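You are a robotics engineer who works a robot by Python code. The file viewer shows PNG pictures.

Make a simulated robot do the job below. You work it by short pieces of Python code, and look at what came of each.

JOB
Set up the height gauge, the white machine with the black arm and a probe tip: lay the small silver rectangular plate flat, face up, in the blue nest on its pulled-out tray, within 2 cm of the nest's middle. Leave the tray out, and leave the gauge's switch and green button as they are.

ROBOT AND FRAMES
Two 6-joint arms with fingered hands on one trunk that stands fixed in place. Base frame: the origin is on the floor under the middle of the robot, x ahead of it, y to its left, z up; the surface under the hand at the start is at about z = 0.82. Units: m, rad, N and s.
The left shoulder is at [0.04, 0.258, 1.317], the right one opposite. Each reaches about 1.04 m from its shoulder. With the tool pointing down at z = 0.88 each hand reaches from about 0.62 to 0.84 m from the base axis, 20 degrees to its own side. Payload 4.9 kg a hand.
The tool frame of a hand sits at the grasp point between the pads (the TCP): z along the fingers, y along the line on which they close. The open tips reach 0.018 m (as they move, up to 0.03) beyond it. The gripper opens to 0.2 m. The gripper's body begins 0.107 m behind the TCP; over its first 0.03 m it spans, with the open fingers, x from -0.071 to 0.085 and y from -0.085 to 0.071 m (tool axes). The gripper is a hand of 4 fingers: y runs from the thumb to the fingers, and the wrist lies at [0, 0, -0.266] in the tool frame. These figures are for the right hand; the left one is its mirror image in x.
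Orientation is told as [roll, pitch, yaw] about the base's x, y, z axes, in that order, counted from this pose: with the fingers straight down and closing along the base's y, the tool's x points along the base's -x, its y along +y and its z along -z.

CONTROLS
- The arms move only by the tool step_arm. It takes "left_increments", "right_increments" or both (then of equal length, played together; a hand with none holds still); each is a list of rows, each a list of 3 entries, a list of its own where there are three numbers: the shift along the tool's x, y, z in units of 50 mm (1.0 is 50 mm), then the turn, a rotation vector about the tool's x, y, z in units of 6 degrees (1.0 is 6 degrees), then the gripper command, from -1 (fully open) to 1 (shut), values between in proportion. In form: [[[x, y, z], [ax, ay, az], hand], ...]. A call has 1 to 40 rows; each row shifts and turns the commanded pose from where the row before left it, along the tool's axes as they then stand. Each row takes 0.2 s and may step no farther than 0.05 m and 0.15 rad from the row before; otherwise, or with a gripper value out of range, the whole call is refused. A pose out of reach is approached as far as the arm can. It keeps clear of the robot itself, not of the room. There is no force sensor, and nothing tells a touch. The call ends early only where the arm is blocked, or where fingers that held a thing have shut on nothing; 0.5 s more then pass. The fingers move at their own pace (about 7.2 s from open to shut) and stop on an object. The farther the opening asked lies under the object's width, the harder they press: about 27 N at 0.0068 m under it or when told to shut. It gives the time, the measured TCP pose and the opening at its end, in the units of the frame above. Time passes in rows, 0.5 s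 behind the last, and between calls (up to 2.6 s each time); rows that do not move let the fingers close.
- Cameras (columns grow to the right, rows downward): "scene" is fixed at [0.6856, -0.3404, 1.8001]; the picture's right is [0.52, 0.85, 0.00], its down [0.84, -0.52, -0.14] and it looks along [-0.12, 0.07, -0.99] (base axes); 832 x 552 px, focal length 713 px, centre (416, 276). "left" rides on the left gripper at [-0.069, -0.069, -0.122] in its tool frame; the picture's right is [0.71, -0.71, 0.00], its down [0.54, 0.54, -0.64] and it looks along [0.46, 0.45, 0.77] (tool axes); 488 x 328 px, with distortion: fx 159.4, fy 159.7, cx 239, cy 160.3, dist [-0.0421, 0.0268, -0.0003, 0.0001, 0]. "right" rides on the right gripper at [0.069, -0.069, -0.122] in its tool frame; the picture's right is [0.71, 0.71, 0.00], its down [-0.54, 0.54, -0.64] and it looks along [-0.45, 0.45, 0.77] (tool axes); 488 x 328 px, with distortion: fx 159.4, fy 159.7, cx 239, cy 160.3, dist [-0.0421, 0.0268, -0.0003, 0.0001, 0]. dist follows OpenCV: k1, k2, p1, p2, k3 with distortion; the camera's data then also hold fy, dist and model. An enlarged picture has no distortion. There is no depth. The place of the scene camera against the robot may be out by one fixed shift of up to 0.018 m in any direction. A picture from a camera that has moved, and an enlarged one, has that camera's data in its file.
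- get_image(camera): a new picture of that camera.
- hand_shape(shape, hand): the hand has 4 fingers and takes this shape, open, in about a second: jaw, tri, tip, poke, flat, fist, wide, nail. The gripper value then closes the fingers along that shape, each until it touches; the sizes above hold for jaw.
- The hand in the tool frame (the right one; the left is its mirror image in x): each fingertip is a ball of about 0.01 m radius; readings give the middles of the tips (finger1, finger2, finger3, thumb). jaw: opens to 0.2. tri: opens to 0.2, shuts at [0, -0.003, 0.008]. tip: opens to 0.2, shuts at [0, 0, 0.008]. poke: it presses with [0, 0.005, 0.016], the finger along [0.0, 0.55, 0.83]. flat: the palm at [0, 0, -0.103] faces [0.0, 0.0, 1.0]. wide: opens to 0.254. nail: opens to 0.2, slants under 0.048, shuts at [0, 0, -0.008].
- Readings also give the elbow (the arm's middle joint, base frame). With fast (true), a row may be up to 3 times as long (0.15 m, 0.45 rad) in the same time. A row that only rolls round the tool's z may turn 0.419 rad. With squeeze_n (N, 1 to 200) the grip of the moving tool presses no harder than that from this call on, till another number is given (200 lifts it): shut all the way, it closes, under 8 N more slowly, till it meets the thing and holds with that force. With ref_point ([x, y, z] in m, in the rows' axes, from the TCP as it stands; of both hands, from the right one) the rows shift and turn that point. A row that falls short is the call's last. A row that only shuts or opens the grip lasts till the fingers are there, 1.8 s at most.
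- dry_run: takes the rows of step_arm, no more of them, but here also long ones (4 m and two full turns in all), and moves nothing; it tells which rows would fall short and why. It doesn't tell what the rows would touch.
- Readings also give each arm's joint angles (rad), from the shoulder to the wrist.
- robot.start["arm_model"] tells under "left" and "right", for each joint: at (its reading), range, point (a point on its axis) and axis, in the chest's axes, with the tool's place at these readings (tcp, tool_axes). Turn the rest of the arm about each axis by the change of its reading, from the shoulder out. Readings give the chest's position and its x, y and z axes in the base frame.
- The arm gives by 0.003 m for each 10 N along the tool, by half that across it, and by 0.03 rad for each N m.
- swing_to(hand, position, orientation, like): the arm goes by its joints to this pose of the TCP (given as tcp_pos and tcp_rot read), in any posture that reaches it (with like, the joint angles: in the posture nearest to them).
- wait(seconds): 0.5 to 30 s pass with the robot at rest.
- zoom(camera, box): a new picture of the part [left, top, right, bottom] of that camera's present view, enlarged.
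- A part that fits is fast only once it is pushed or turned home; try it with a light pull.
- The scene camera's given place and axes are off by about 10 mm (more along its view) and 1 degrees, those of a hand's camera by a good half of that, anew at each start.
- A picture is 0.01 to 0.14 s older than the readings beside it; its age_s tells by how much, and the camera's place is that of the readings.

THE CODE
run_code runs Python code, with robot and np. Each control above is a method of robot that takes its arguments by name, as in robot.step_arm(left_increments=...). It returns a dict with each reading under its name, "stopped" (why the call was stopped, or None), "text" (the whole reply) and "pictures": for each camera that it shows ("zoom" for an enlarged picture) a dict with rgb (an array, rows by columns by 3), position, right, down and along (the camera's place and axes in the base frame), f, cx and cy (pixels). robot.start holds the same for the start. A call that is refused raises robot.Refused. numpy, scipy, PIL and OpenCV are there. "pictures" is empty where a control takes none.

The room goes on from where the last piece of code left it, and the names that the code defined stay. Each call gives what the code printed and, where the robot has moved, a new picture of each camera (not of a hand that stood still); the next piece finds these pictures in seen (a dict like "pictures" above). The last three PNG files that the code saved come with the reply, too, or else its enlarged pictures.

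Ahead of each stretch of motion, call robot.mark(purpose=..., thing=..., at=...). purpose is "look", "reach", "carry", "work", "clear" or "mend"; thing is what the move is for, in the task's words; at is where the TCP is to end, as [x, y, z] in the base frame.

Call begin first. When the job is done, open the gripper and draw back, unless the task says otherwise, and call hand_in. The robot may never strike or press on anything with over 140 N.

Request:
begin()

```text
The code runs in /workdir/runs/start0.
t: 0.0
left_tcp_pos: [0.7374, -0.0212, 1.1916]
left_tcp_rot: [-0.001, -0.001, -0.446]
left_finger_gap: 0.1999
left_shape: jaw
left_fingertips: [[-0.1094, 0.0008, 0.0078], [-0.0001, 0.1109, 0.0081], [0.1098, 0.0002, 0.0082], [0.0002, -0.1096, 0.0082]]
left_joint angles: [1.499, -0.389, 0.0, 0.489, 1.07, -2.644, 2.601]
left_elbow: [0.3857, 0.1175, 1.323]
right_tcp_pos: [0.4726, -0.5366, 1.2262]
right_tcp_rot: [0.0, -0.002, -0.449]
right_finger_gap: 0.1999
right_shape: jaw
right_fingertips: [[0.1087, 0.0002, 0.0077], [-0.0003, 0.1092, 0.0086], [-0.1092, -0.0008, 0.0079], [-0.0001, -0.1104, 0.0077]]
right_joint angles: [-0.014, 2.147, 0.0, 1.756, -1.546, 1.754, 1.63]
right_elbow: [0.0762, -0.5691, 1.5208]
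chest position: [0.0002, 0.0013, 1.317]
chest axes: [[1.0, 0.0, 0.0], [0.0, 1.0, 0.0], [0.0, 0.0, 1.0]]
at 0 s; pictures: scene, right, left
```

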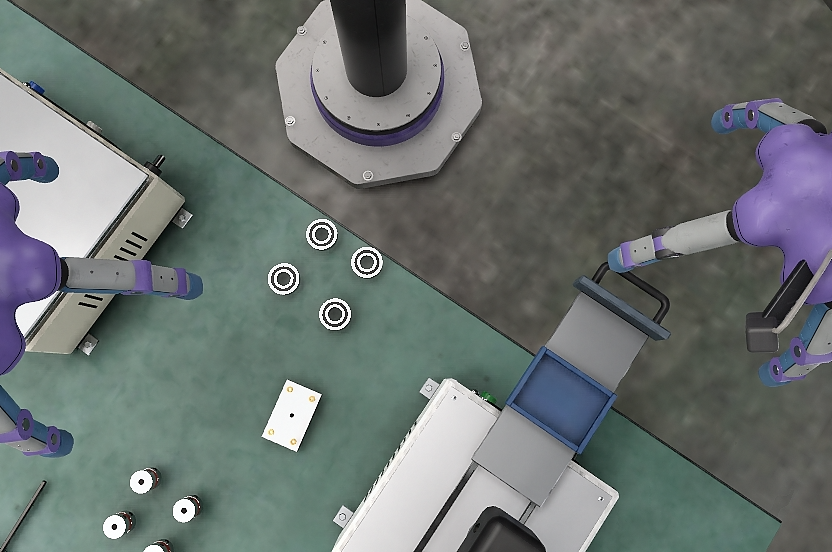

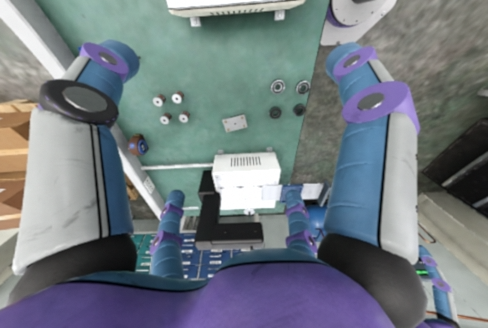

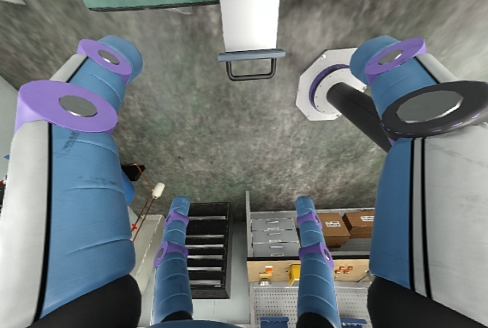

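```python
import pprint
s=robot.start
print(s.keys())
for c,p in s['pictures'].items():
    print(c,{k:v for k,v in p.items() if k!='rgb'})
pprint.pprint(s['arm_model'])
from PIL import Image
z1=robot.zoom(camera='scene',box=[232,370,352,460])
z2=robot.zoom(camera='scene',box=[450,250,700,520])
z3=robot.zoom(camera='right',box=[170,80,340,260])
print(z1['text'])
for z in (z1,z2,z3):
    print({k:v for k,v in z['pictures']['zoom'].items() if k!='rgb'}, z['pictures']['zoom']['rgb'].shape)
```

```text
dict_keys(['stopped', 'text', 't', 'left_tcp_pos', 'left_tcp_rot', 'left_finger_gap', 'left_shape', 'left_fingertips', 'left_joint angles', 'left_elbow', 'right_tcp_pos', 'right_tcp_rot', 'right_finger_gap', 'right_shape', 'right_fingertips', 'right_joint angles', 'right_elbow', 'chest position', 'chest axes', 'pictures', 'arm_model'])
scene {'position': array([ 0.6856, -0.3404,  1.8001]), 'right': array([0.5222, 0.8528, 0.    ]), 'down': array([ 0.8444, -0.517 , -0.1404]), 'along': array([-0.1197,  0.0733, -0.9901]), 'f': 712.6, 'cx': 416.0, 'cy': 276.0, 'age_s': 0.114}
right {'position': array([ 0.3804, -0.5699,  1.3492]), 'right': array([-0.3317,  0.9433,  0.0015]), 'down': array([0.7221, 0.2529, 0.644 ]), 'along': array([ 0.6071,  0.2147, -0.7651]), 'f': 159.4, 'cx': 239.0, 'cy': 160.3, 'fy': 159.7, 'dist': array([-0.0421,  0.0268, -0.0003,  0.0001,  0.    ]), 'model': 'radial', 'age_s': 0.033}
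left {'position': array([ 0.7693, -0.1135,  1.3147]), 'right': array([-0.943 , -0.3328, -0.0017]), 'down': array([-0.2561,  0.7224,  0.6423]), 'along': array([-0.2126,  0.6061, -0.7664]), 'f': 159.4, 'cx': 239.0, 'cy': 160.3, 'fy': 159.7, 'dist': array([-0.0421,  0.0268, -0.0003,  0.0001,  0.    ]), 'model': 'radial', 'age_s': 0.029}
{'left': {'at': [1.49871, -0.38851, 0.0, 0.48869, 1.07006, -2.64365, 2.60002],
          'axis': [[0.0, -1.0, 0.0],
                   [0.072, 0.0, 0.9974],
                   [0.0, 0.0, 0.0],
                   [-0.3778, -0.9255, 0.0273],
                   [-0.8488, 0.3345, -0.4094],
                   [-0.8625, -0.0824, 0.4993],
                   [-0.001, -0.0002, 1.0]],
          'point': [[0.04, 0.1816, 0.0],
                    [0.04, 0.2581, 0.0],
                    [0.1433, 0.2157, -0.0075],
                    [0.3868, 0.1167, 0.0078],
                    [0.507, 0.0683, 0.0301],
                    [0.7366, -0.0222, 0.1408],
                    [0.7367, -0.0221, 0.0858]],
          'range': [[-1.15192, 2.96706],
                    [-0.40143, 2.56563],
                    [0.0, 0.0],
                    [0.03491, 2.51327],
                    [-2.86234, 2.86234],
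                    [-2.86234, 2.86234],
                    [-3.00197, 3.00197]],
          'slides': [False, False, False, False, False, False, False],
          'tcp': [0.7369, -0.0221, -0.1249],
          'tool_axes': [[-0.902, 0.4318, -0.0009],
                        [0.4318, 0.902, 0.0006],
                        [0.001, 0.0002, -1.0]]},
 'right': {'at': [-0.01344, 2.14588, 0.0, 1.75493, -1.54723, 1.75493, 1.63084],
           'axis': [[0.0, -1.0, 0.0],
                    [-0.9999, 0.0, 0.0135],
                    [0.0, 0.0, 0.0],
                    [0.0113, 0.544, 0.839],
                    [0.9816, 0.1537, -0.1129],
                    [0.3264, 0.8021, -0.5001],
                    [0.0, 0.0001, -1.0]],
           'point': [[0.04, -0.1817, 0.0],
                     [0.04, -0.2581, 0.0],
                     [0.0408, -0.3521, 0.0609],
                     [0.0755, -0.5712, 0.2025],
                     [0.2067, -0.5787, 0.2056],
                     [0.4723, -0.5371, 0.175],
                     [0.4723, -0.5371, 0.12]],
           'range': [[-1.15192, 2.96706],
                     [-0.40143, 2.56563],
                     [0.0, 0.0],
                     [0.03491, 2.51327],
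                     [-2.86234, 2.86234],
                     [-2.86234, 2.86234],
                     [-3.00197, 3.00197]],
           'slides': [False, False, False, False, False, False, False],
           'tcp': [0.4723, -0.5371, -0.0907],
           'tool_axes': [[-0.9019, 0.4319, 0.0],
                         [0.4319, 0.9019, 0.0001],
                         [0.0, 0.0001, -1.0]]}}
6.13 times; it has an f, cx and cy of its own
{'position': array([ 0.6856, -0.3404,  1.8001]), 'right': array([0.5222, 0.8528, 0.    ]), 'down': array([ 0.8444, -0.517 , -0.1404]), 'along': array([-0.1197,  0.0733, -0.9901]), 'f': 4370.5, 'cx': 1176.5, 'cy': -576.5, 'age_s': 0.114} (552, 832, 3)
{'position': array([ 0.6856, -0.3404,  1.8001]), 'right': array([0.5222, 0.8528, 0.    ]), 'down': array([ 0.8444, -0.517 , -0.1404]), 'along': array([-0.1197,  0.0733, -0.9901]), 'f': 1456.8, 'cx': 90.9, 'cy': 53.2, 'age_s': 0.114} (552, 832, 3)
{'position': array([ 0.3804, -0.5699,  1.3492]), 'right': array([-0.3317,  0.9433,  0.0015]), 'down': array([0.7221, 0.2529, 0.644 ]), 'along': array([ 0.6071,  0.2147, -0.7651]), 'f': 285.9, 'cx': 214.7, 'cy': 145.8, 'age_s': 0.033} (327, 488, 3)
at 0 s; pictures: 002_zoom.png, 003_zoom.png, 004_zoom.png
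```

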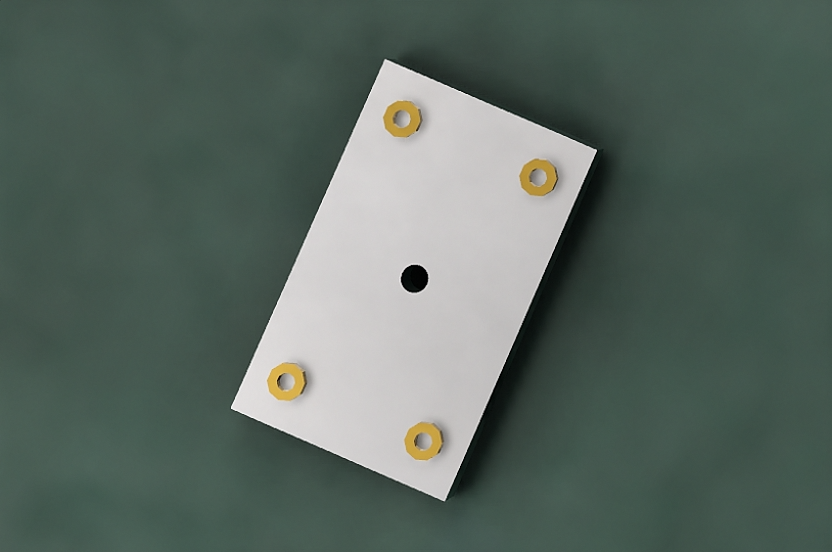

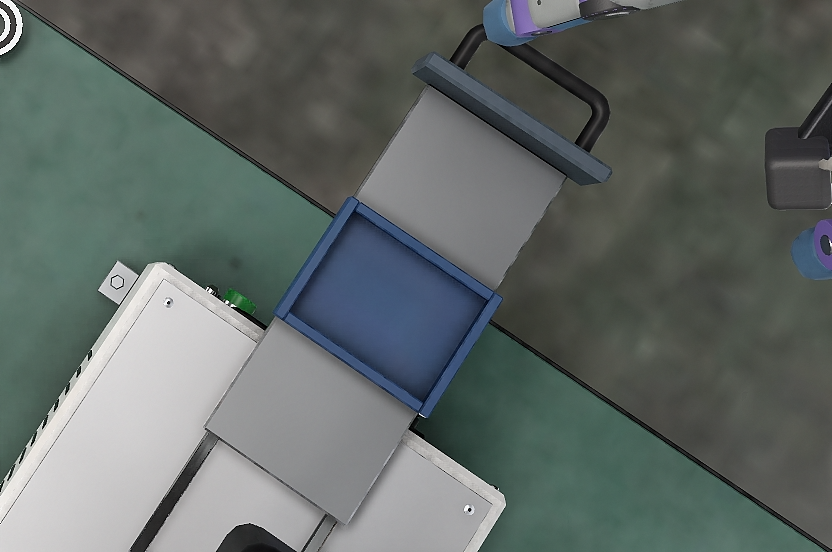

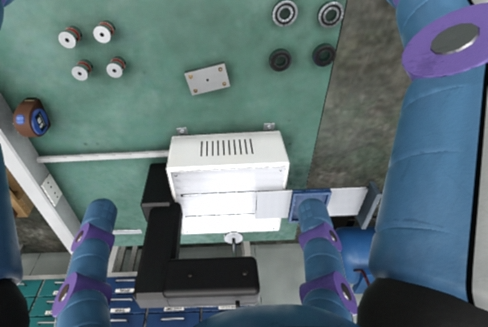

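```python
z4=robot.zoom(camera='right',box=[205,103,265,143])
z5=robot.zoom(camera='right',box=[250,160,340,220])
z6=robot.zoom(camera='left',box=[180,0,320,94])
for z in (z4,z5,z6):
    print(z['text'],{k:v for k,v in z['pictures']['zoom'].items() if k!='rgb'}, z['pictures']['zoom']['rgb'].shape)
```

```text
8.09 times; it has an f, cx and cy of its own {'position': array([ 0.3804, -0.5699,  1.3492]), 'right': array([-0.3317,  0.9433,  0.0015]), 'down': array([0.7221, 0.2529, 0.644 ]), 'along': array([ 0.6071,  0.2147, -0.7651]), 'f': 1289.7, 'cx': 276.6, 'cy': 466.1, 'age_s': 0.033} (327, 488, 3)
5.33 times; it has an f, cx and cy of its own {'position': array([ 0.3804, -0.5699,  1.3492]), 'right': array([-0.3317,  0.9433,  0.0015]), 'down': array([0.7221, 0.2529, 0.644 ]), 'along': array([ 0.6071,  0.2147, -0.7651]), 'f': 849.6, 'cx': -58.5, 'cy': 3.1, 'age_s': 0.033} (327, 488, 3)
3.42 times; it has an f, cx and cy of its own {'position': array([ 0.7693, -0.1135,  1.3147]), 'right': array([-0.943 , -0.3328, -0.0017]), 'down': array([-0.2561,  0.7224,  0.6423]), 'along': array([-0.2126,  0.6061, -0.7664]), 'f': 545.7, 'cx': 205.8, 'cy': 555.3, 'age_s': 0.029} (327, 488, 3)
at 0 s; pictures: 005_zoom.png, 006_zoom.png, 007_zoom.png
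```

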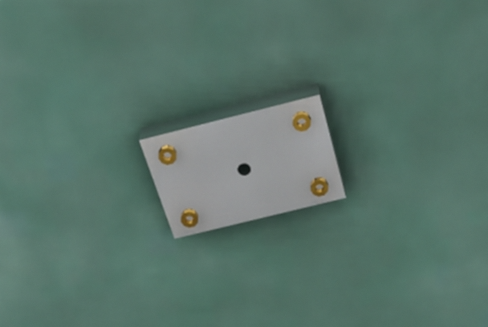

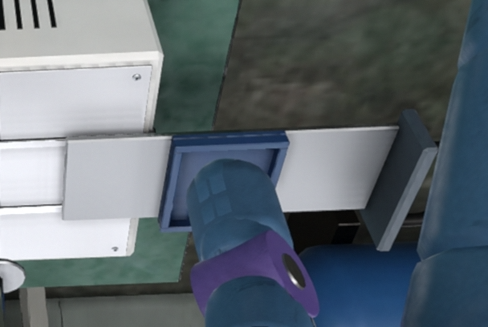

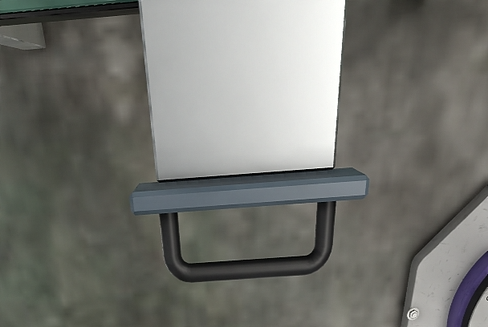

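```python
np.set_printoptions(precision=4,suppress=True,linewidth=150)
import cv2
def ray(p,u,v):
    if 'dist' in p and p.get('dist') is not None:
        K=np.array([[p['f'],0,p['cx']],[0,p['fy'],p['cy']],[0,0,1]])
        x,y=cv2.undistortPoints(np.array([[[u,v]]],float),K,np.array(p['dist']))[0,0]
    else:
        x=(u-p['cx'])/p['f']; y=(v-p['cy'])/p['f']
    d=np.array(p['along'])+x*np.array(p['right'])+y*np.array(p['down'])
    return np.array(p['position']),d/np.linalg.norm(d)
def atz(p,u,v,z):
    o,d=ray(p,u,v); return o+d*(z-o[2])/d[2]
def tri(*rs):
    A=np.zeros((3,3));b=np.zeros(3)
    for o,d in rs:
        M=np.eye(3)-np.outer(d,d);A+=M;b+=M@o
    x=np.linalg.solve(A,b)
    return x,[round(float(np.linalg.norm(np.cross(x-o,d))),4) for o,d in rs]
def proj(p,X):
    d=np.array(X)-p['position']; x=d@p['right']/(d@p['along']); y=d@p['down']/(d@p['along'])
    if 'dist' in p and p.get('dist') is not None:
        k=p['dist']; r2=x*x+y*y; f=1+k[0]*r2+k[1]*r2*r2
        return np.array([p['cx']+p['f']*x*f,p['cy']+p['fy']*y*f])
    return np.array([p['cx']+p['f']*x,p['cy']+p['f']*y])
Z=lambda z:z['pictures']['zoom']
S1,S2,R3,R4,R5,L6=map(Z,(z1,z2,z3,z4,z5,z6))
pl_s=[(385,59),(597,150),(445,501),(231,408),(414.5,278.5)]
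pl_r=[(319,95),(345,198),(175,238),(139,140),(244,169.5)]
P=[]
for a,b in zip(pl_s,pl_r):
    x,e=tri(ray(S1,*a),ray(R4,*b));P.append(x);print(x,e,atz(S1,*a,.832),atz(R4,*b,.832))
P=np.array(P)
for i in range(4):
    d=P[(i+1)%4]-P[i];print(np.linalg.norm(d),np.degrees(np.arctan2(d[1],d[0])))
print('nest')
for a,b in [((352,196),(286,132)),((274,314),(172,137)),((426,418),(161,231)),((205,427),(67,140)),((345,524),(63,219)),((168,302),(136,77)),((469,510),(115,248))]:
    print(tri(ray(S2,*a),ray(R5,*b)))
print('tray front')
print(tri(ray(S2,427,86),ray(R5,398,127),ray(L6,333,166)))
print(tri(ray(S2,566,178),ray(R5,366,208),ray(L6,159,179)))
print(tri(ray(R5,398,127),ray(L6,333,166)))
print(tri(ray(R5,366,208),ray(L6,159,179)))
```

```text
[ 0.5942 -0.4829  0.8371] [0.0077, 0.0077] [ 0.598  -0.4902  0.832 ] [ 0.5918 -0.4758  0.832 ]
[ 0.6356 -0.4543  0.8356] [0.0069, 0.0069] [ 0.6392 -0.4605  0.832 ] [ 0.6332 -0.4478  0.832 ]
[ 0.6831 -0.5199  0.8301] [0.0076, 0.0076] [ 0.6866 -0.5264  0.832 ] [ 0.6778 -0.5136  0.832 ]
[ 0.6417 -0.5489  0.8307] [0.0081, 0.0081] [ 0.6454 -0.5561  0.832 ] [ 0.6367 -0.542   0.832 ]
[ 0.6385 -0.5014  0.8336] [0.0077, 0.0077] [ 0.6423 -0.5083  0.832 ] [ 0.6349 -0.4948  0.832 ]
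0.050350245754484345 34.731190525339535
0.08125838468552984 -54.06439777589696
0.05060058320794173 -144.97396196822945
0.08157736515871168 125.74221286582348
nest
(array([ 0.732 , -0.1897,  0.9482]), [0.0025, 0.0025])
(array([ 0.7648, -0.2636,  0.9475]), [0.0037, 0.0037])
(array([ 0.8582, -0.2224,  0.9554]), [0.0033, 0.0033])
(array([ 0.7983, -0.3305,  0.9423]), [0.0045, 0.0045])
(array([ 0.8862, -0.292 ,  0.9417]), [0.0034, 0.0034])
(array([ 0.7272, -0.3113,  0.9387]), [0.0045, 0.0045])
(array([ 0.9193, -0.227 ,  0.9331]), [0.0028, 0.0028])
tray front
(array([ 0.6993, -0.1144,  0.9475]), [0.0052, 0.0016, 0.0068])
(array([ 0.787 , -0.0753,  0.9459]), [0.0047, 0.0008, 0.0053])
(array([ 0.6977, -0.1123,  0.9478]), [0.0042, 0.0042])
(array([ 0.7852, -0.0739,  0.9466]), [0.003, 0.003])
at 0 s; pictures: none, as the robot has not moved
```

```python
z7=robot.zoom(camera='scene',box=[480,340,645,460])
z8=robot.zoom(camera='scene',box=[420,440,590,552])
z9=robot.zoom(camera='right',box=[185,195,285,262])
for z in (z7,z8,z9):
    print(z['text'],{k:v for k,v in z['pictures']['zoom'].items() if k!='rgb'}, z['pictures']['zoom']['rgb'].shape)
```

```text
4.60 times; it has an f, cx and cy of its own {'position': array([ 0.6856, -0.3404,  1.8001]), 'right': array([0.5222, 0.8528, 0.    ]), 'down': array([ 0.8444, -0.517 , -0.1404]), 'along': array([-0.1197,  0.0733, -0.9901]), 'f': 3277.9, 'cx': -257.9, 'cy': -294.4, 'age_s': 0.114} (552, 832, 3)
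4.89 times; it has an f, cx and cy of its own {'position': array([ 0.6856, -0.3404,  1.8001]), 'right': array([0.5222, 0.8528, 0.    ]), 'down': array([ 0.8444, -0.517 , -0.1404]), 'along': array([-0.1197,  0.0733, -0.9901]), 'f': 3487.4, 'cx': -19.6, 'cy': -798.8, 'age_s': 0.114} (552, 832, 3)
4.79 times; it has an f, cx and cy of its own {'position': array([ 0.3804, -0.5699,  1.3492]), 'right': array([-0.3317,  0.9433,  0.0015]), 'down': array([0.7221, 0.2529, 0.644 ]), 'along': array([ 0.6071,  0.2147, -0.7651]), 'f': 764.0, 'cx': 263.5, 'cy': -166.6, 'age_s': 0.033} (327, 488, 3)
at 0 s; pictures: 008_zoom.png, 009_zoom.png, 010_zoom.png
```

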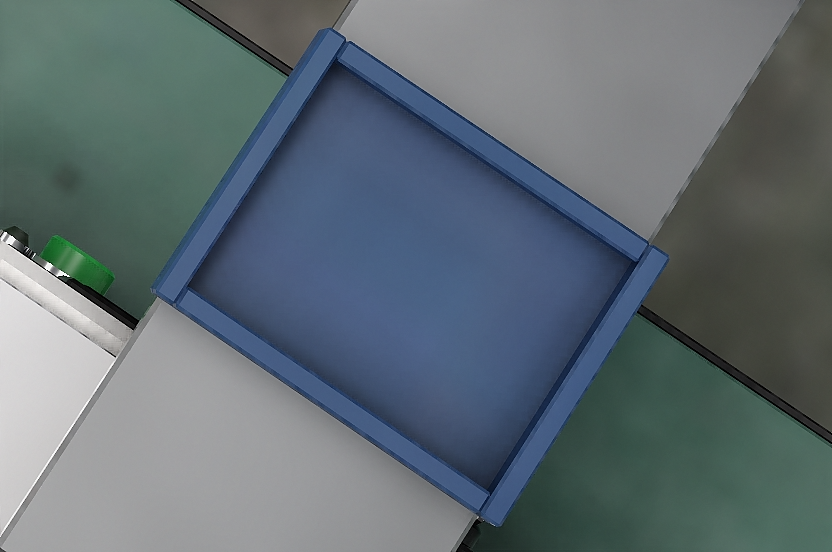

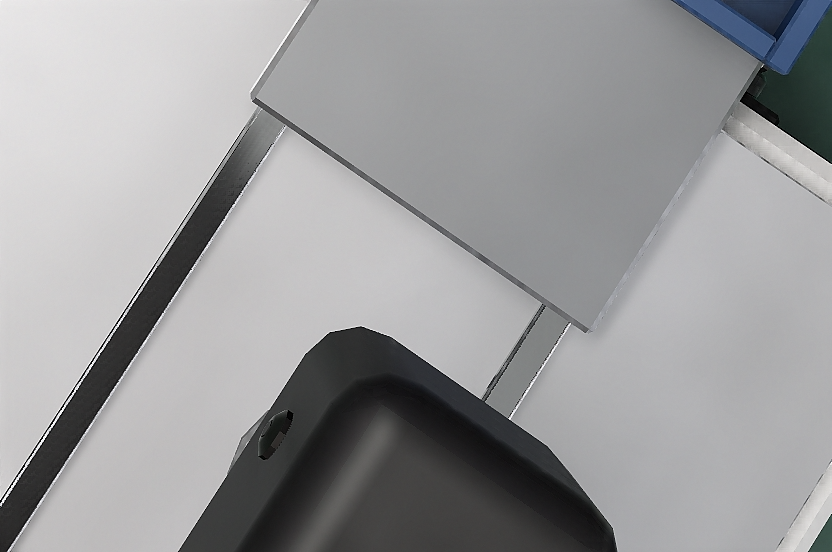

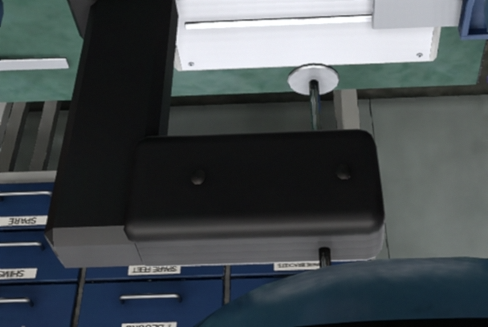

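```python
z10=robot.zoom(camera='scene',box=[590,80,832,400])
z11=robot.zoom(camera='scene',box=[50,225,220,335])
z12=robot.zoom(camera='right',box=[130,180,230,280])
```

```text
at 0 s; pictures: 011_zoom.png, 012_zoom.png, 013_zoom.png
```

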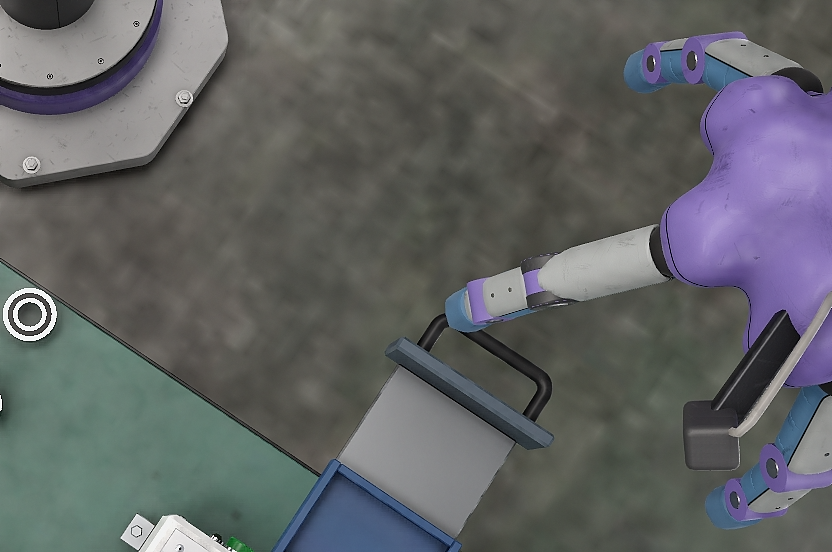

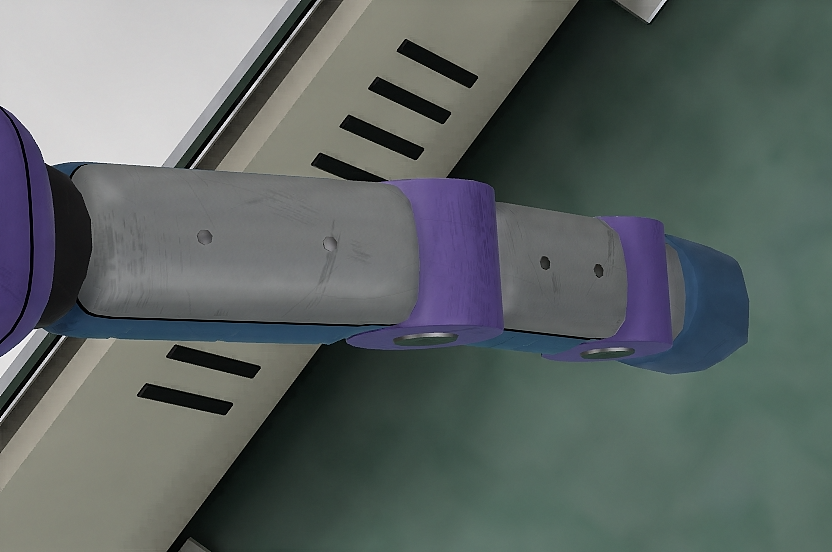

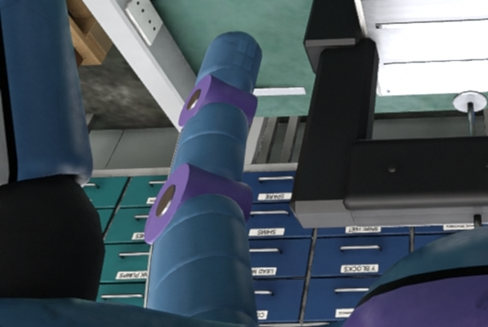

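```python
from scipy.spatial.transform import Rotation as Rot, Slerp
S7,S8,R9,S10,S11=map(Z,(z7,z8,z9,z10,z11))
R0=np.diag([-1.,1,-1])
def Rm(rpy): return Rot.from_euler('xyz',rpy).as_matrix()@R0
print(Rm(s['right_tcp_rot']).T)
print('screw on arm',tri(ray(S8,276,435),ray(R9,345,173)))
N=np.array([atz(S7,*p,0.955) for p in [(338,62),(637,262),(491,492),(188,288)]])
print(N,N.mean(0))
for i in range(4):
    d=N[(i+1)%4]-N[i];print(np.linalg.norm(d),np.degrees(np.arctan2(d[1],d[0])))
S0=s['pictures']['scene']
for h in ('left','right'):
    R=Rm(s[h+'_tcp_rot'])
    for t in s[h+'_fingertips']:
        X=np.array(s[h+'_tcp_pos'])+R@np.array(t)
        print(h,X,proj(S0,X),proj(S10,X),proj(S11,X),proj(s['pictures'][h],X))
print(proj(S0,[0,0,0.02]))
print('bearings',[atz(S0,*p,0.83) for p in [(321,234),(366,262),(283,278),(335,314)]])
print('spools',[atz(S0,*p,0.85) for p in [(141,482),(184,510),(114,526)]])
print('gauge top',[atz(S0,*p,0.936) for p in [(445,379),(332,550),(620,493)]])
print('other box',[atz(S0,*p,0.82) for p in [(186,202),(72,352)]])
```

```text
[[-0.9009  0.4341 -0.002 ]
 [ 0.4341  0.9009 -0.    ]
 [ 0.0018 -0.0009 -1.    ]]
screw on arm (array([ 0.8309, -0.3603,  1.1099]), [0.0057, 0.0057])
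[[ 0.742  -0.1957  0.955 ]
 [ 0.8241 -0.1584  0.955 ]
 [ 0.8525 -0.2214  0.955 ]
 [ 0.77   -0.2593  0.955 ]] [ 0.7971 -0.2087  0.955 ]
0.0902469141868404 24.42861421563296
0.06914190605060798 -65.77040988214824
0.09076011866453378 -155.37359688005344
0.06945887832041324 113.80759658013004
left [ 0.8364 -0.0677  1.1839] [778.5128 360.8706] [739.7168 484.4975] [3565.3048  671.7488] [131.0057  66.249 ]
left [0.7853 0.0788 1.1834] [879.7168 224.0034] [914.2888 248.4084] [4060.5883    1.9332] [180.5935 197.7346]
left [0.6384 0.0263 1.1833] [735.1899 117.7662] [664.9869  65.1544] [3353.2865 -517.982 ] [296.2203 197.5731]
left [ 0.6899 -0.12    1.1835] [632.4972 249.0201] [487.847 291.561] [2850.7176  124.3628] [345.6829  65.2907]
right [ 0.3748 -0.4892  1.2183] [ 73.8132 153.1767] [-475.8555  126.2358] [ 116.5686 -344.6863] [345.8603  66.7022]
right [ 0.5203 -0.4384  1.2176] [210.6035 267.3395] [-239.8988  323.1611] [786.0082 214.0163] [296.357  197.0319]
right [ 0.5706 -0.5847  1.2185] [ 81.445  414.2403] [-462.691   576.5577] [153.918  932.9354] [181.3731 197.2525]
right [ 0.4248 -0.6361  1.2185] [-56.7784 293.412 ] [-701.1195  368.1349] [-522.5348  341.613 ] [131.3944  64.344 ]
[390.1843  83.515 ]
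bearings [array([ 0.4494, -0.3502,  0.83  ]), array([ 0.5157, -0.3172,  0.83  ]), array([ 0.4752, -0.4259,  0.83  ]), array([ 0.5553, -0.3902,  0.83  ])]
spools [array([ 0.6145, -0.714 ,  0.85  ]), array([ 0.6742, -0.6834,  0.85  ]), array([ 0.6447, -0.7696,  0.85  ])]
gauge top [array([ 0.7058, -0.3119,  0.936 ]), array([ 0.8043, -0.5275,  0.936 ]), array([ 0.9256, -0.2065,  0.936 ])]
other box [array([ 0.3079, -0.4894,  0.82  ]), array([ 0.4109, -0.7241,  0.82  ])]
at 0 s; pictures: none, as the robot has not moved
```

```python
tips=[('left',0,(770,374)),('left',2,(723,121)),('left',3,(620,260)),('right',0,(48,169)),('right',1,(192,286)),('right',2,(62,442))]
tiles=[];TZ=[]
for h,i,(u,v) in tips:
    z=Z(robot.zoom(camera='scene',box=[u-45,v-30,u+45,v+30]));TZ.append(z)
    im=z['rgb'][276-200:276+200,416-200:416+200].copy()
    for k in range(0,400,50):
        cv2.line(im,(k,0),(k,8),(255,255,0),1);cv2.line(im,(0,k),(8,k),(255,255,0),1)
    cv2.circle(im,(200,200),int(z['f']*0.01/0.6),(255,0,0),1)
    tiles.append(im)
    print(z['f'],z['cx'],z['cy'])
Image.fromarray(np.vstack([np.hstack(tiles[:3]),np.hstack(tiles[3:])])).save('tips.png')
zb=Z(robot.zoom(camera='scene',box=[240,0,520,190]))
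Image.fromarray(zb['rgb']).save('base.png')
zbl=Z(robot.zoom(camera='left',box=[280,40,400,130]))
Image.fromarray(zbl['rgb']).save('basel.png')
```

```text
6555.7 -2840.8 -625.6
6555.7 -2408.4 1702.0
6555.7 -1460.8 423.2
6555.7 3801.6 1260.4
6555.7 2476.8 184.0
6555.7 3672.8 -1251.2
at 0 s; pictures: tips.png, base.png, basel.png
```

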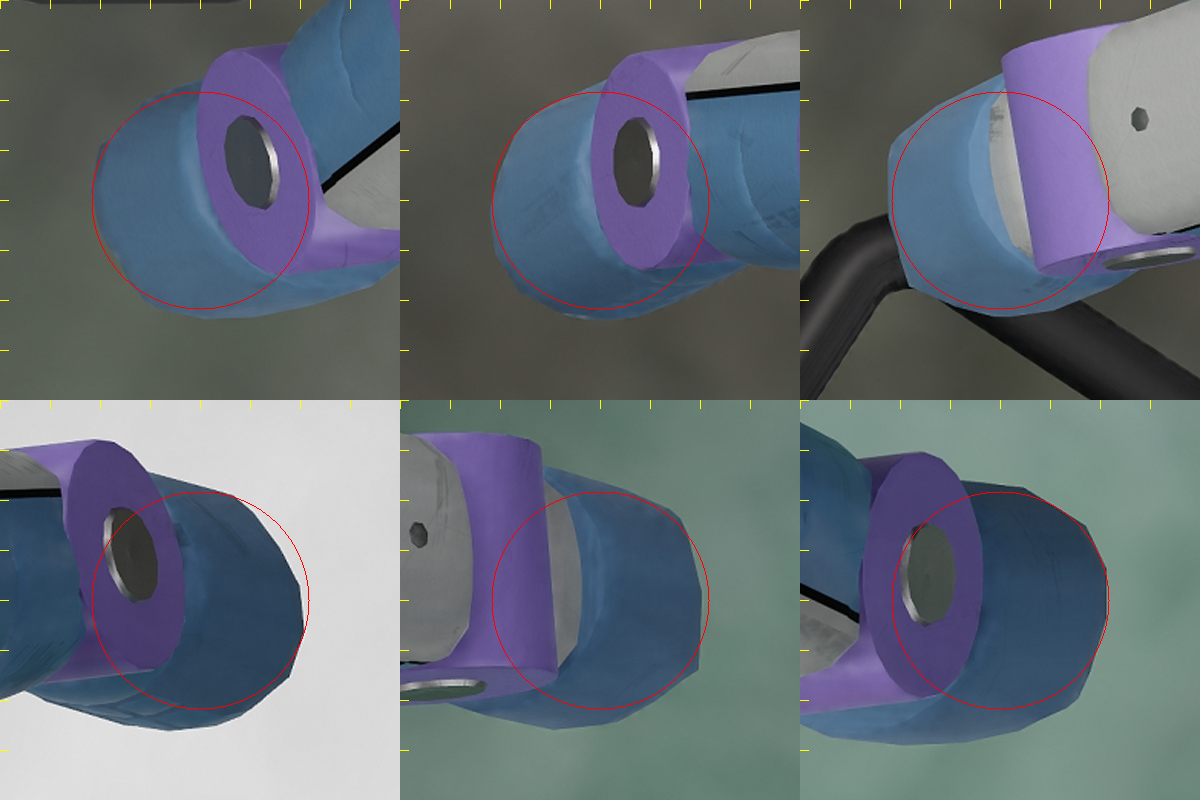

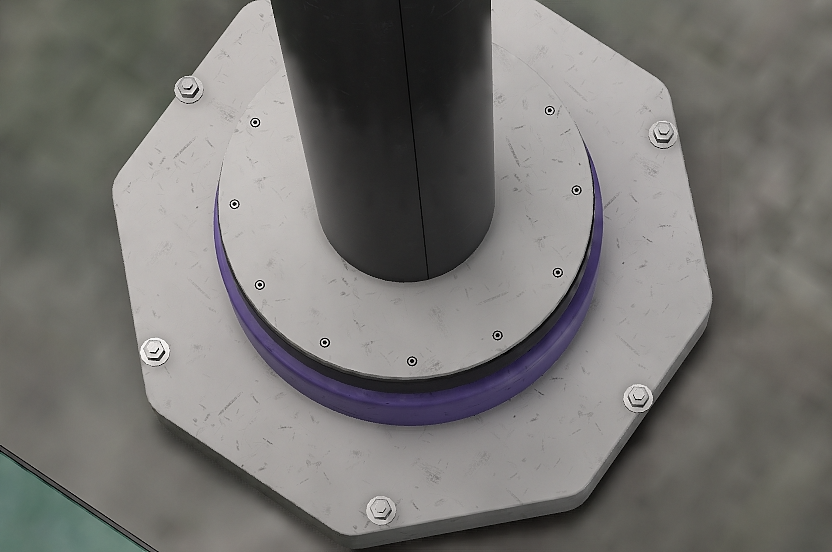

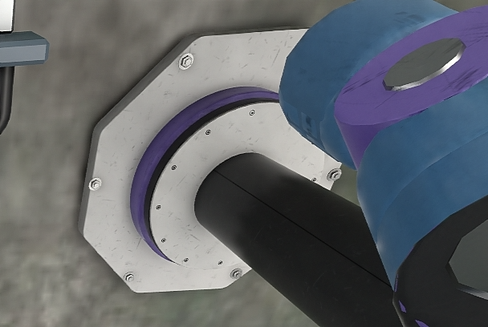

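```python
from scipy.optimize import least_squares
OBS=[]  # (camname, pic, pointname, u, v, sigma_angle)
KNOWN={} # name -> (xyz, sigma xyz)
def ob(cam,p,n,u,v,sig=0.001): OBS.append((cam,p,n,u,v,sig))
for k,(a,b) in enumerate(zip(pl_s,pl_r)):
    ob('scene',S1,'pl%d'%k,*a,0.0004);ob('right',R4,'pl%d'%k,*b,0.0015)
for n,a,b in [('trayA',(205,427),(67,140)),('trayB',(345,524),(63,219)),('scr1',(168,302),(136,77)),('scr2',(469,510),(115,248))]:
    ob('scene',S2,n,*a);ob('right',R5,n,*b,0.002)
for n,a,b in [('no1',(328,28),(286,132)),('no2',(153,291),(172,137)),('no3',(499,527),(161,231))]:
    ob('scene',S7,n,*a);ob('right',R5,n,*b,0.003)
ob('scene',S8,'armscr',276,435);ob('right',R9,'armscr',345,173,0.003)
ob('scene',S2,'tf1',427,86,.002);ob('right',R5,'tf1',398,127,.004);ob('left',L6,'tf1',333,166,.004)
ob('scene',S2,'tf2',566,178,.002);ob('right',R5,'tf2',366,208,.004);ob('left',L6,'tf2',159,179,.004)
offs=[(3,2),(0,4),(0,2),(-6,10),(-4,10),(0,4)]
for (h,i,_),z,o in zip(tips,TZ,offs):
    n='tip%s%d'%(h,i);ob('scene',z,n,416+o[0],276+o[1],0.002)
    KNOWN[n]=(np.array(s[h+'_tcp_pos'])+Rm(s[h+'_tcp_rot'])@np.array(s[h+'_fingertips'][i]),np.array([.001,.001,.001]))
l1=np.cross([188,90,1],[638,398,1]);l2=np.cross([663,134,1],[155,352,1]);c=np.cross(l1,l2);c=c[:2]/c[2]
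ob('scene',zb,'base',*c,0.001)
l1=np.cross([186,61,1],[236,274,1]);l2=np.cross([95,184,1],[334,175,1]);c2=np.cross(l1,l2);c2=c2[:2]/c2[2]
ob('left',zbl,'base',*c2,0.003)
KNOWN['base']=(np.array([0,0,.035]),np.array([.001,.001,.015]))
CAMS=['scene','right','left']
def corr(p,c):
    B=np.array([p['right'],p['down'],p['along']]).T
    B2=B@Rot.from_rotvec(c[3:]).as_matrix()
    q=dict(p);q['position']=np.array(p['position'])+B@c[:3];q['right'],q['down'],q['along']=B2.T
    return q
def bundle(verbose=True):
    names=sorted({o[2] for o in OBS})
    X0=[]
    for n in names:
        X0.append(KNOWN[n][0] if n in KNOWN else tri(*[ray(o[1],o[3],o[4]) for o in OBS if o[2]==n])[0])
    def res(x):
        C=dict(zip(CAMS,x[:18].reshape(3,6)));X=dict(zip(names,x[18:].reshape(-1,3)));r=[]
        for cam,p,n,u,v,sg in OBS:
            r+=list((proj(corr(p,C[cam]),X[n])-[u,v])/p['f']/sg)
        for n,(k,sg) in KNOWN.items():
            if n in X: r+=list((X[n]-k)/sg)
        r+=list(C['scene']/[.012,.012,.018,.015,.015,.015])
        for h in('right','left'): r+=list(C[h]/[.004,.004,.006,.008,.008,.008])
        return np.array(r)
    so=least_squares(res,np.r_[np.zeros(18),np.ravel(X0)])
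    x=so.x;sd=np.sqrt(np.diag(np.linalg.inv(so.jac.T@so.jac)))
    C=dict(zip(CAMS,x[:18].reshape(3,6)));X=dict(zip(names,x[18:].reshape(-1,3)));SD=dict(zip(names,sd[18:].reshape(-1,3)))
    if verbose:
        print('cost',so.cost,len(so.fun)-len(x))
        for c in C:print(c,C[c])
        for n in names:print(n,X[n],SD[n])
        rr=so.fun[:2*len(OBS)].reshape(-1,2)
        for o,r in zip(OBS,rr):
            if np.abs(r).max()>2: print('big',o[0],o[2],r)
    return C,X
C,X=bundle()
```

```text
cost 9.544146609733751 35
scene [ 0.0084 -0.0147  0.0122 -0.0029  0.007   0.0174]
right [ 0.0027  0.0008 -0.0022 -0.0015  0.0071 -0.0016]
left [-0.0034  0.0009  0.0039 -0.002  -0.0076 -0.0054]
armscr [ 0.8245 -0.3501  1.1128] [0.0017 0.0011 0.006 ]
base [-0.     -0.      0.0382] [0.001  0.001  0.0113]
no1 [ 0.7305 -0.1769  0.9475] [0.0015 0.0018 0.008 ]
no2 [ 0.7618 -0.2514  0.9479] [0.0016 0.0014 0.0079]
no3 [ 0.855  -0.2115  0.9573] [0.0024 0.0017 0.0085]
pl0 [ 0.5913 -0.4693  0.8307] [0.0015 0.0017 0.0089]
pl1 [ 0.6327 -0.4407  0.8309] [0.0014 0.0015 0.0088]
pl2 [ 0.6784 -0.5069  0.8301] [0.0015 0.0021 0.0089]
pl3 [ 0.637  -0.5356  0.83  ] [0.0015 0.0023 0.009 ]
pl4 [ 0.6348 -0.4881  0.8306] [0.0015 0.0019 0.0089]
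scr1 [ 0.7247 -0.2984  0.9377] [0.0014 0.0012 0.0075]
scr2 [ 0.9142 -0.2174  0.9366] [0.003  0.0017 0.0089]
tf1 [ 0.7004 -0.1036  0.947 ] [0.0016 0.0022 0.0075]
tf2 [ 0.788  -0.0662  0.9477] [0.0022 0.003  0.009 ]
tipleft0 [ 0.8371 -0.0685  1.1838] [0.0009 0.0009 0.001 ]
tipleft2 [0.6376 0.0267 1.1835] [0.0009 0.0009 0.001 ]
tipleft3 [ 0.6898 -0.1204  1.1834] [0.0008 0.0008 0.001 ]
tipright0 [ 0.3741 -0.4891  1.2186] [0.0009 0.0009 0.001 ]
tipright1 [ 0.5204 -0.4381  1.2175] [0.0008 0.0008 0.001 ]
tipright2 [ 0.5715 -0.5846  1.2183] [0.0009 0.0009 0.001 ]
trayA [ 0.7942 -0.3189  0.9436] [0.0018 0.0012 0.0077]
trayB [ 0.8808 -0.2817  0.9449] [0.0026 0.0013 0.0083]
at 0 s; pictures: none, as the robot has not moved
```

```python
S7c=corr(S7,C['scene'])
N=np.array([atz(S7c,*p,0.955) for p in [(338,62),(637,262),(491,492),(188,288)]])
print(N,N.mean(0))
for i in range(4):
    d=N[(i+1)%4]-N[i];print(np.linalg.norm(d),np.degrees(np.arctan2(d[1],d[0])))
def yawR(deg): return Rm([0,0,np.radians(deg)])
def g_of(w): return float(np.clip(1-2*w/0.2,-1,1))
def rows_from(p,R,poses):
    rows=[];p=np.array(p,float)
    for q,Q,g in poses:
        q=np.array(q,float)
        rows.append([list(map(float,R.T@(q-p)/0.05)),list(map(float,Rot.from_matrix(R.T@Q).as_rotvec()/np.radians(6))),float(g)])
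        p,R=q,Q
    return rows
st=s
pr,Rr=np.array(st['right_tcp_pos']),Rm(st['right_tcp_rot'])
way=[([.635,-.488,.92],yawR(-55.3),-1),([.635,-.488,.839],yawR(-55.3),-1),([.645,-.46,1.0],yawR(-45),-1),([.72,-.28,1.02],yawR(0),-1),([.794,-.197,1.01],yawR(23.3),-1),([.794,-.197,.972],yawR(23.3),-1)]
d=robot.dry_run(right_increments=rows_from(pr,Rr,way))
print(d)
```

```text
[[ 0.7385 -0.1808  0.955 ]
 [ 0.8205 -0.1453  0.955 ]
 [ 0.8475 -0.2082  0.955 ]
 [ 0.7651 -0.2442  0.955 ]] [ 0.7929 -0.1946  0.955 ]
0.08936451001835251 23.425653523336397
0.06841697456224981 -66.81580342867359
0.08987085457778234 -156.40203599050395
0.0686912350009671 112.7631404692505
{'stopped': None, 'text': 'right hand would fall short: row 1, 2, 3, 4, 5, 6 (row 1: joint 2 at its end (1 is at the shoulder); short by 0.074 m and 0.105 rad; another posture of the arm reaches the last pose)\nright fingertips at the last pose, as now bent (base frame): [[0.692, -0.24, 0.964], [0.749, -0.096, 0.964], [0.892, -0.153, 0.964], [0.836, -0.297, 0.964]]', 'right hand would fall short': 'row 1, 2, 3, 4, 5, 6 (row 1: joint 2 at its end (1 is at the shoulder); short by 0.074 m and 0.105 rad; another posture of the arm reaches the last pose)', 'right fingertips at the last pose, as now bent (base frame)': [[0.692, -0.24, 0.964], [0.749, -0.096, 0.964], [0.892, -0.153, 0.964], [0.836, -0.297, 0.964]], 'pictures': {}}
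at 0 s; pictures: scene
```

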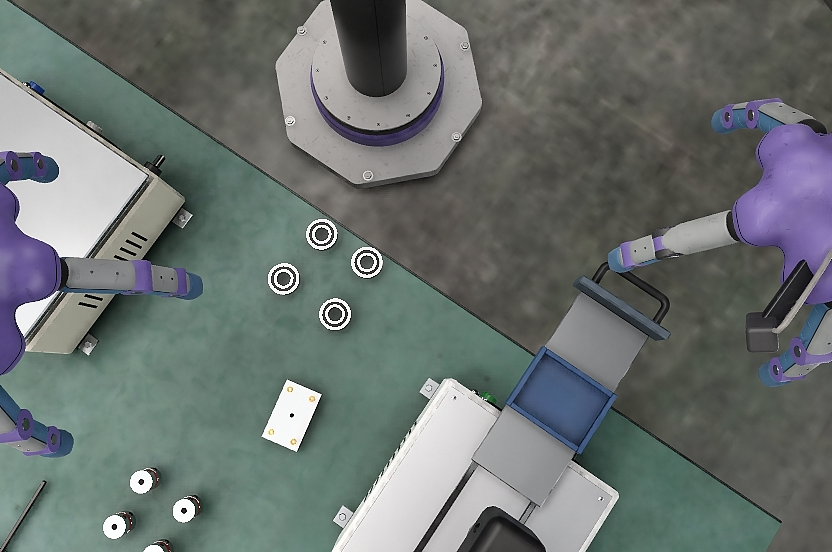

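```python
CH=np.array([0,0,1.317])
def fk(h,q,pts=False):
    m=s['arm_model'][h];R=np.eye(3);t=np.zeros(3);PP=[]
    for i in range(7):
        a=np.array(m['axis'][i]);p=np.array(m['point'][i]);PP.append(R@p+t+CH)
        if np.linalg.norm(a)<.5: continue
        Ri=Rot.from_rotvec(a/np.linalg.norm(a)*(q[i]-m['at'][i])).as_matrix()
        t=t+R@(p-Ri@p);R=R@Ri
    p=R@np.array(m['tcp'])+t+CH;Q=R@np.array(m['tool_axes']).T
    return (p,Q,np.array(PP)) if pts else (p,Q)
IDX=[0,1,3,4,5,6]
def ik(h,p,Q,q0):
    m=s['arm_model'][h];rg=np.array(m['range'])[IDX]
    def f(x):
        q=np.zeros(7);q[IDX]=x;a,A=fk(h,q)
        return np.r_[a-p,0.3*Rot.from_matrix(A@Q.T).as_rotvec()]
    so=least_squares(f,np.clip(np.array(q0)[IDX],rg[:,0]+1e-4,rg[:,1]-1e-4),bounds=(rg[:,0],rg[:,1]),max_nfev=60)
    q=np.zeros(7);q[IDX]=so.x
    return q,np.linalg.norm(so.fun)
def allik(h,p,Q,n=50):
    rg=np.array(s['arm_model'][h]['range']);out=[];rng=np.random.default_rng(0)
    for k in range(n):
        q,e=ik(h,np.array(p),Q,rng.uniform(rg[:,0],rg[:,1]))
        if e<1e-3 and not any(np.abs(q-o).max()<.05 for o in out): out.append(q)
    return sorted(out,key=lambda q:q[0])
import time;t0=time.time()
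for nm,p,y in [('start',pr,-25.7),('above',[.635,-.488,.95],-55.3),('pick',[.635,-.488,.839],-55.3),('mid',[.70,-.33,1.02],-15),('place',[.794,-.197,.972],23.3)]:
    print(nm)
    for q in allik('right',p,yawR(y)): print('  ',q,'elbow',fk('right',q,True)[2][3])
print(time.time()-t0)
```

```text
start
   [-0.0152  2.1484  0.      1.7551 -1.5438  1.752   1.6341] elbow [ 0.0759 -0.5707  1.5202]
   [-0.0152  2.1483  0.      1.7554  2.6786 -1.7518 -0.4264] elbow [ 0.0759 -0.5707  1.5202]
above
   [0.6505 0.4805 0.     1.337  2.4169 2.6936 1.2739] elbow [ 0.2664 -0.4306  1.0735]
   [ 0.6505  0.4805  0.      1.3369  1.5619 -2.6934  0.4189] elbow [ 0.2664 -0.4306  1.0735]
pick
   [0.5571 0.4349 0.     1.2064 2.7099 2.2482 1.5744] elbow [ 0.2467 -0.4153  1.0471]
   [ 0.5572  0.4348  0.      1.2063  1.1822 -2.248   0.0467] elbow [ 0.2467 -0.4153  1.0471]
mid
place
   [ 1.1867 -0.0838  0.      0.5397  2.3673  2.1435  0.4942] elbow [ 0.397  -0.2269  1.208 ]
   [ 1.1868 -0.0838  0.      0.5394  0.7105 -2.1431 -1.1626] elbow [ 0.397  -0.2269  1.2081]
10.413880348205566
at 0 s; pictures: none, as the robot has not moved
```

```python
q0=np.array(s['right_joint angles'])
qa=np.array([0.6505,0.4805,0,1.337,2.4169,2.6936,1.2739]);qb=np.array([0.6505,0.4805,0,1.3369,1.5619,-2.6934,0.4189])
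for qt in (qa,qb):
    print('---')
    for t in np.linspace(0,1,11):
        p,Q,PP=fk('right',q0+(qt-q0)*t,True);print(round(t,1),p,Q[:,2],'wrist',PP[5],'elb',PP[3])
print('max z tool down')
for xy in [(.635,-.488),(.62,-.55),(.65,-.55),(.66,-.45),(.66,-.40),(.70,-.40),(.70,-.33),(.72,-.30),(.74,-.28),(.70,-.25),(.75,-.22),(.794,-.197)]:
    out=[]
    for qq in (qa,qb):
        q=qq.copy();zm=None
        for z in np.arange(.9,1.25,.01):
            q,e=ik('right',np.array([*xy,z]),yawR(-20),q)
            if e<1e-3: zm=z
            else: break
        out.append(zm)
    print(xy,out)
```

```text
---
0.0 [ 0.4722 -0.5366  1.2261] [-0.0006 -0.0001 -1.    ] wrist [ 0.4724 -0.5365  1.4918] elb [ 0.0756 -0.571   1.5198]
0.1 [ 0.4547 -0.4294  1.2581] [-0.0327  0.5591 -0.8285] wrist [ 0.4634 -0.578   1.4782] elb [ 0.0649 -0.6004  1.4671]
0.2 [ 0.4374 -0.3665  1.358 ] [-0.0792  0.9268 -0.367 ] wrist [ 0.4584 -0.6128  1.4555] elb [ 0.0619 -0.6203  1.41  ]
0.3 [ 0.41   -0.3843  1.4822] [-0.1848  0.9591  0.2144] wrist [ 0.4591 -0.6391  1.4252] elb [ 0.067  -0.6301  1.351 ]
0.4 [ 0.3756 -0.4854  1.5724] [-0.3422  0.6397  0.6883] wrist [ 0.4665 -0.6553  1.3896] elb [ 0.0801 -0.6297  1.2926]
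0.5 [ 0.3502 -0.6362  1.5811] [-0.4928  0.0896  0.8655] wrist [ 0.4812 -0.66    1.3512] elb [ 0.1008 -0.619   1.2372]
0.6 [ 0.3541 -0.7792  1.4924] [-0.5605 -0.4785  0.6759] wrist [ 0.503  -0.6521  1.3128] elb [ 0.1279 -0.5982  1.1871]
0.7 [ 0.3987 -0.8552  1.3299] [-0.4985 -0.8442  0.1972] wrist [ 0.5311 -0.6309  1.2775] elb [ 0.16   -0.5681  1.1444]
0.8 [ 0.4778 -0.8264  1.1471] [-0.3244 -0.8664 -0.3797] wrist [ 0.5641 -0.5962  1.2479] elb [ 0.1952 -0.5293  1.1105]
0.9 [ 0.5674 -0.6919  1.0055] [-0.1211 -0.5405 -0.8326] wrist [ 0.5996 -0.5483  1.2267] elb [ 0.2315 -0.4831  1.0867]
1.0 [ 0.635 -0.488  0.95 ] [ 0. -0. -1.] wrist [ 0.635  -0.488   1.2157] elb [ 0.2664 -0.4306  1.0735]
---
0.0 [ 0.4722 -0.5366  1.2261] [-0.0006 -0.0001 -1.    ] wrist [ 0.4724 -0.5365  1.4918] elb [ 0.0756 -0.571   1.5198]
0.1 [ 0.5703 -0.4953  1.2495] [ 0.4025  0.3111 -0.8609] wrist [ 0.4634 -0.578   1.4782] elb [ 0.0649 -0.6004  1.4671]
0.2 [ 0.6557 -0.4884  1.3283] [ 0.7426  0.4683 -0.4788] wrist [ 0.4584 -0.6128  1.4555] elb [ 0.0619 -0.6203  1.41  ]
0.3 [ 0.7078 -0.5459  1.4178] [ 0.9359  0.351  -0.0278] wrist [ 0.4591 -0.6391  1.4252] elb [ 0.067  -0.6301  1.351 ]
0.4 [ 0.7234 -0.6563  1.4574] [ 0.9669 -0.0036  0.2552] wrist [ 0.4665 -0.6553  1.3896] elb [ 0.0801 -0.6297  1.2926]
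0.5 [ 0.7158 -0.7695  1.4108] [ 0.8831 -0.412   0.2246] wrist [ 0.4812 -0.66    1.3512] elb [ 0.1008 -0.619   1.2372]
0.6 [ 0.7011 -0.8277  1.2904] [ 0.7457 -0.6609 -0.0843] wrist [ 0.503  -0.6521  1.3128] elb [ 0.1279 -0.5982  1.1871]
0.7 [ 0.6861 -0.8022  1.1462] [ 0.5834 -0.6446 -0.494 ] wrist [ 0.5311 -0.6309  1.2775] elb [ 0.16   -0.5681  1.1444]
0.8 [ 0.6684 -0.7087  1.031 ] [ 0.3928 -0.4235 -0.8163] wrist [ 0.5641 -0.5962  1.2479] elb [ 0.1952 -0.5293  1.1105]
0.9 [ 0.6476 -0.5914  0.9689] [ 0.1807 -0.162  -0.9701] wrist [ 0.5996 -0.5483  1.2267] elb [ 0.2315 -0.4831  1.0867]
1.0 [ 0.635 -0.488  0.95 ] [-0.0001 -0.     -1.    ] wrist [ 0.635  -0.488   1.2157] elb [ 0.2664 -0.4306  1.0735]
max z tool down
(0.635, -0.488) [np.float64(0.9700000000000001), np.float64(0.9700000000000001)]
(0.62, -0.55) [np.float64(1.0), np.float64(1.0)]
(0.65, -0.55) [np.float64(1.02), np.float64(1.02)]
(0.66, -0.45) [np.float64(0.9800000000000001), np.float64(0.9800000000000001)]
(0.66, -0.4) [np.float64(0.9600000000000001), np.float64(0.9600000000000001)]
(0.7, -0.4) [np.float64(1.0), np.float64(1.0)]
(0.7, -0.33) [np.float64(0.9800000000000001), np.float64(0.9800000000000001)]
(0.72, -0.3) [np.float64(1.0), np.float64(1.0)]
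(0.74, -0.28) [np.float64(1.04), np.float64(1.04)]
(0.7, -0.25) [np.float64(0.9700000000000001), np.float64(0.9700000000000001)]
(0.75, -0.22) [np.float64(1.06), np.float64(1.06)]
(0.794, -0.197) [np.float64(1.2200000000000002), np.float64(1.2200000000000002)]
at 0 s; pictures: none, as the robot has not moved
```

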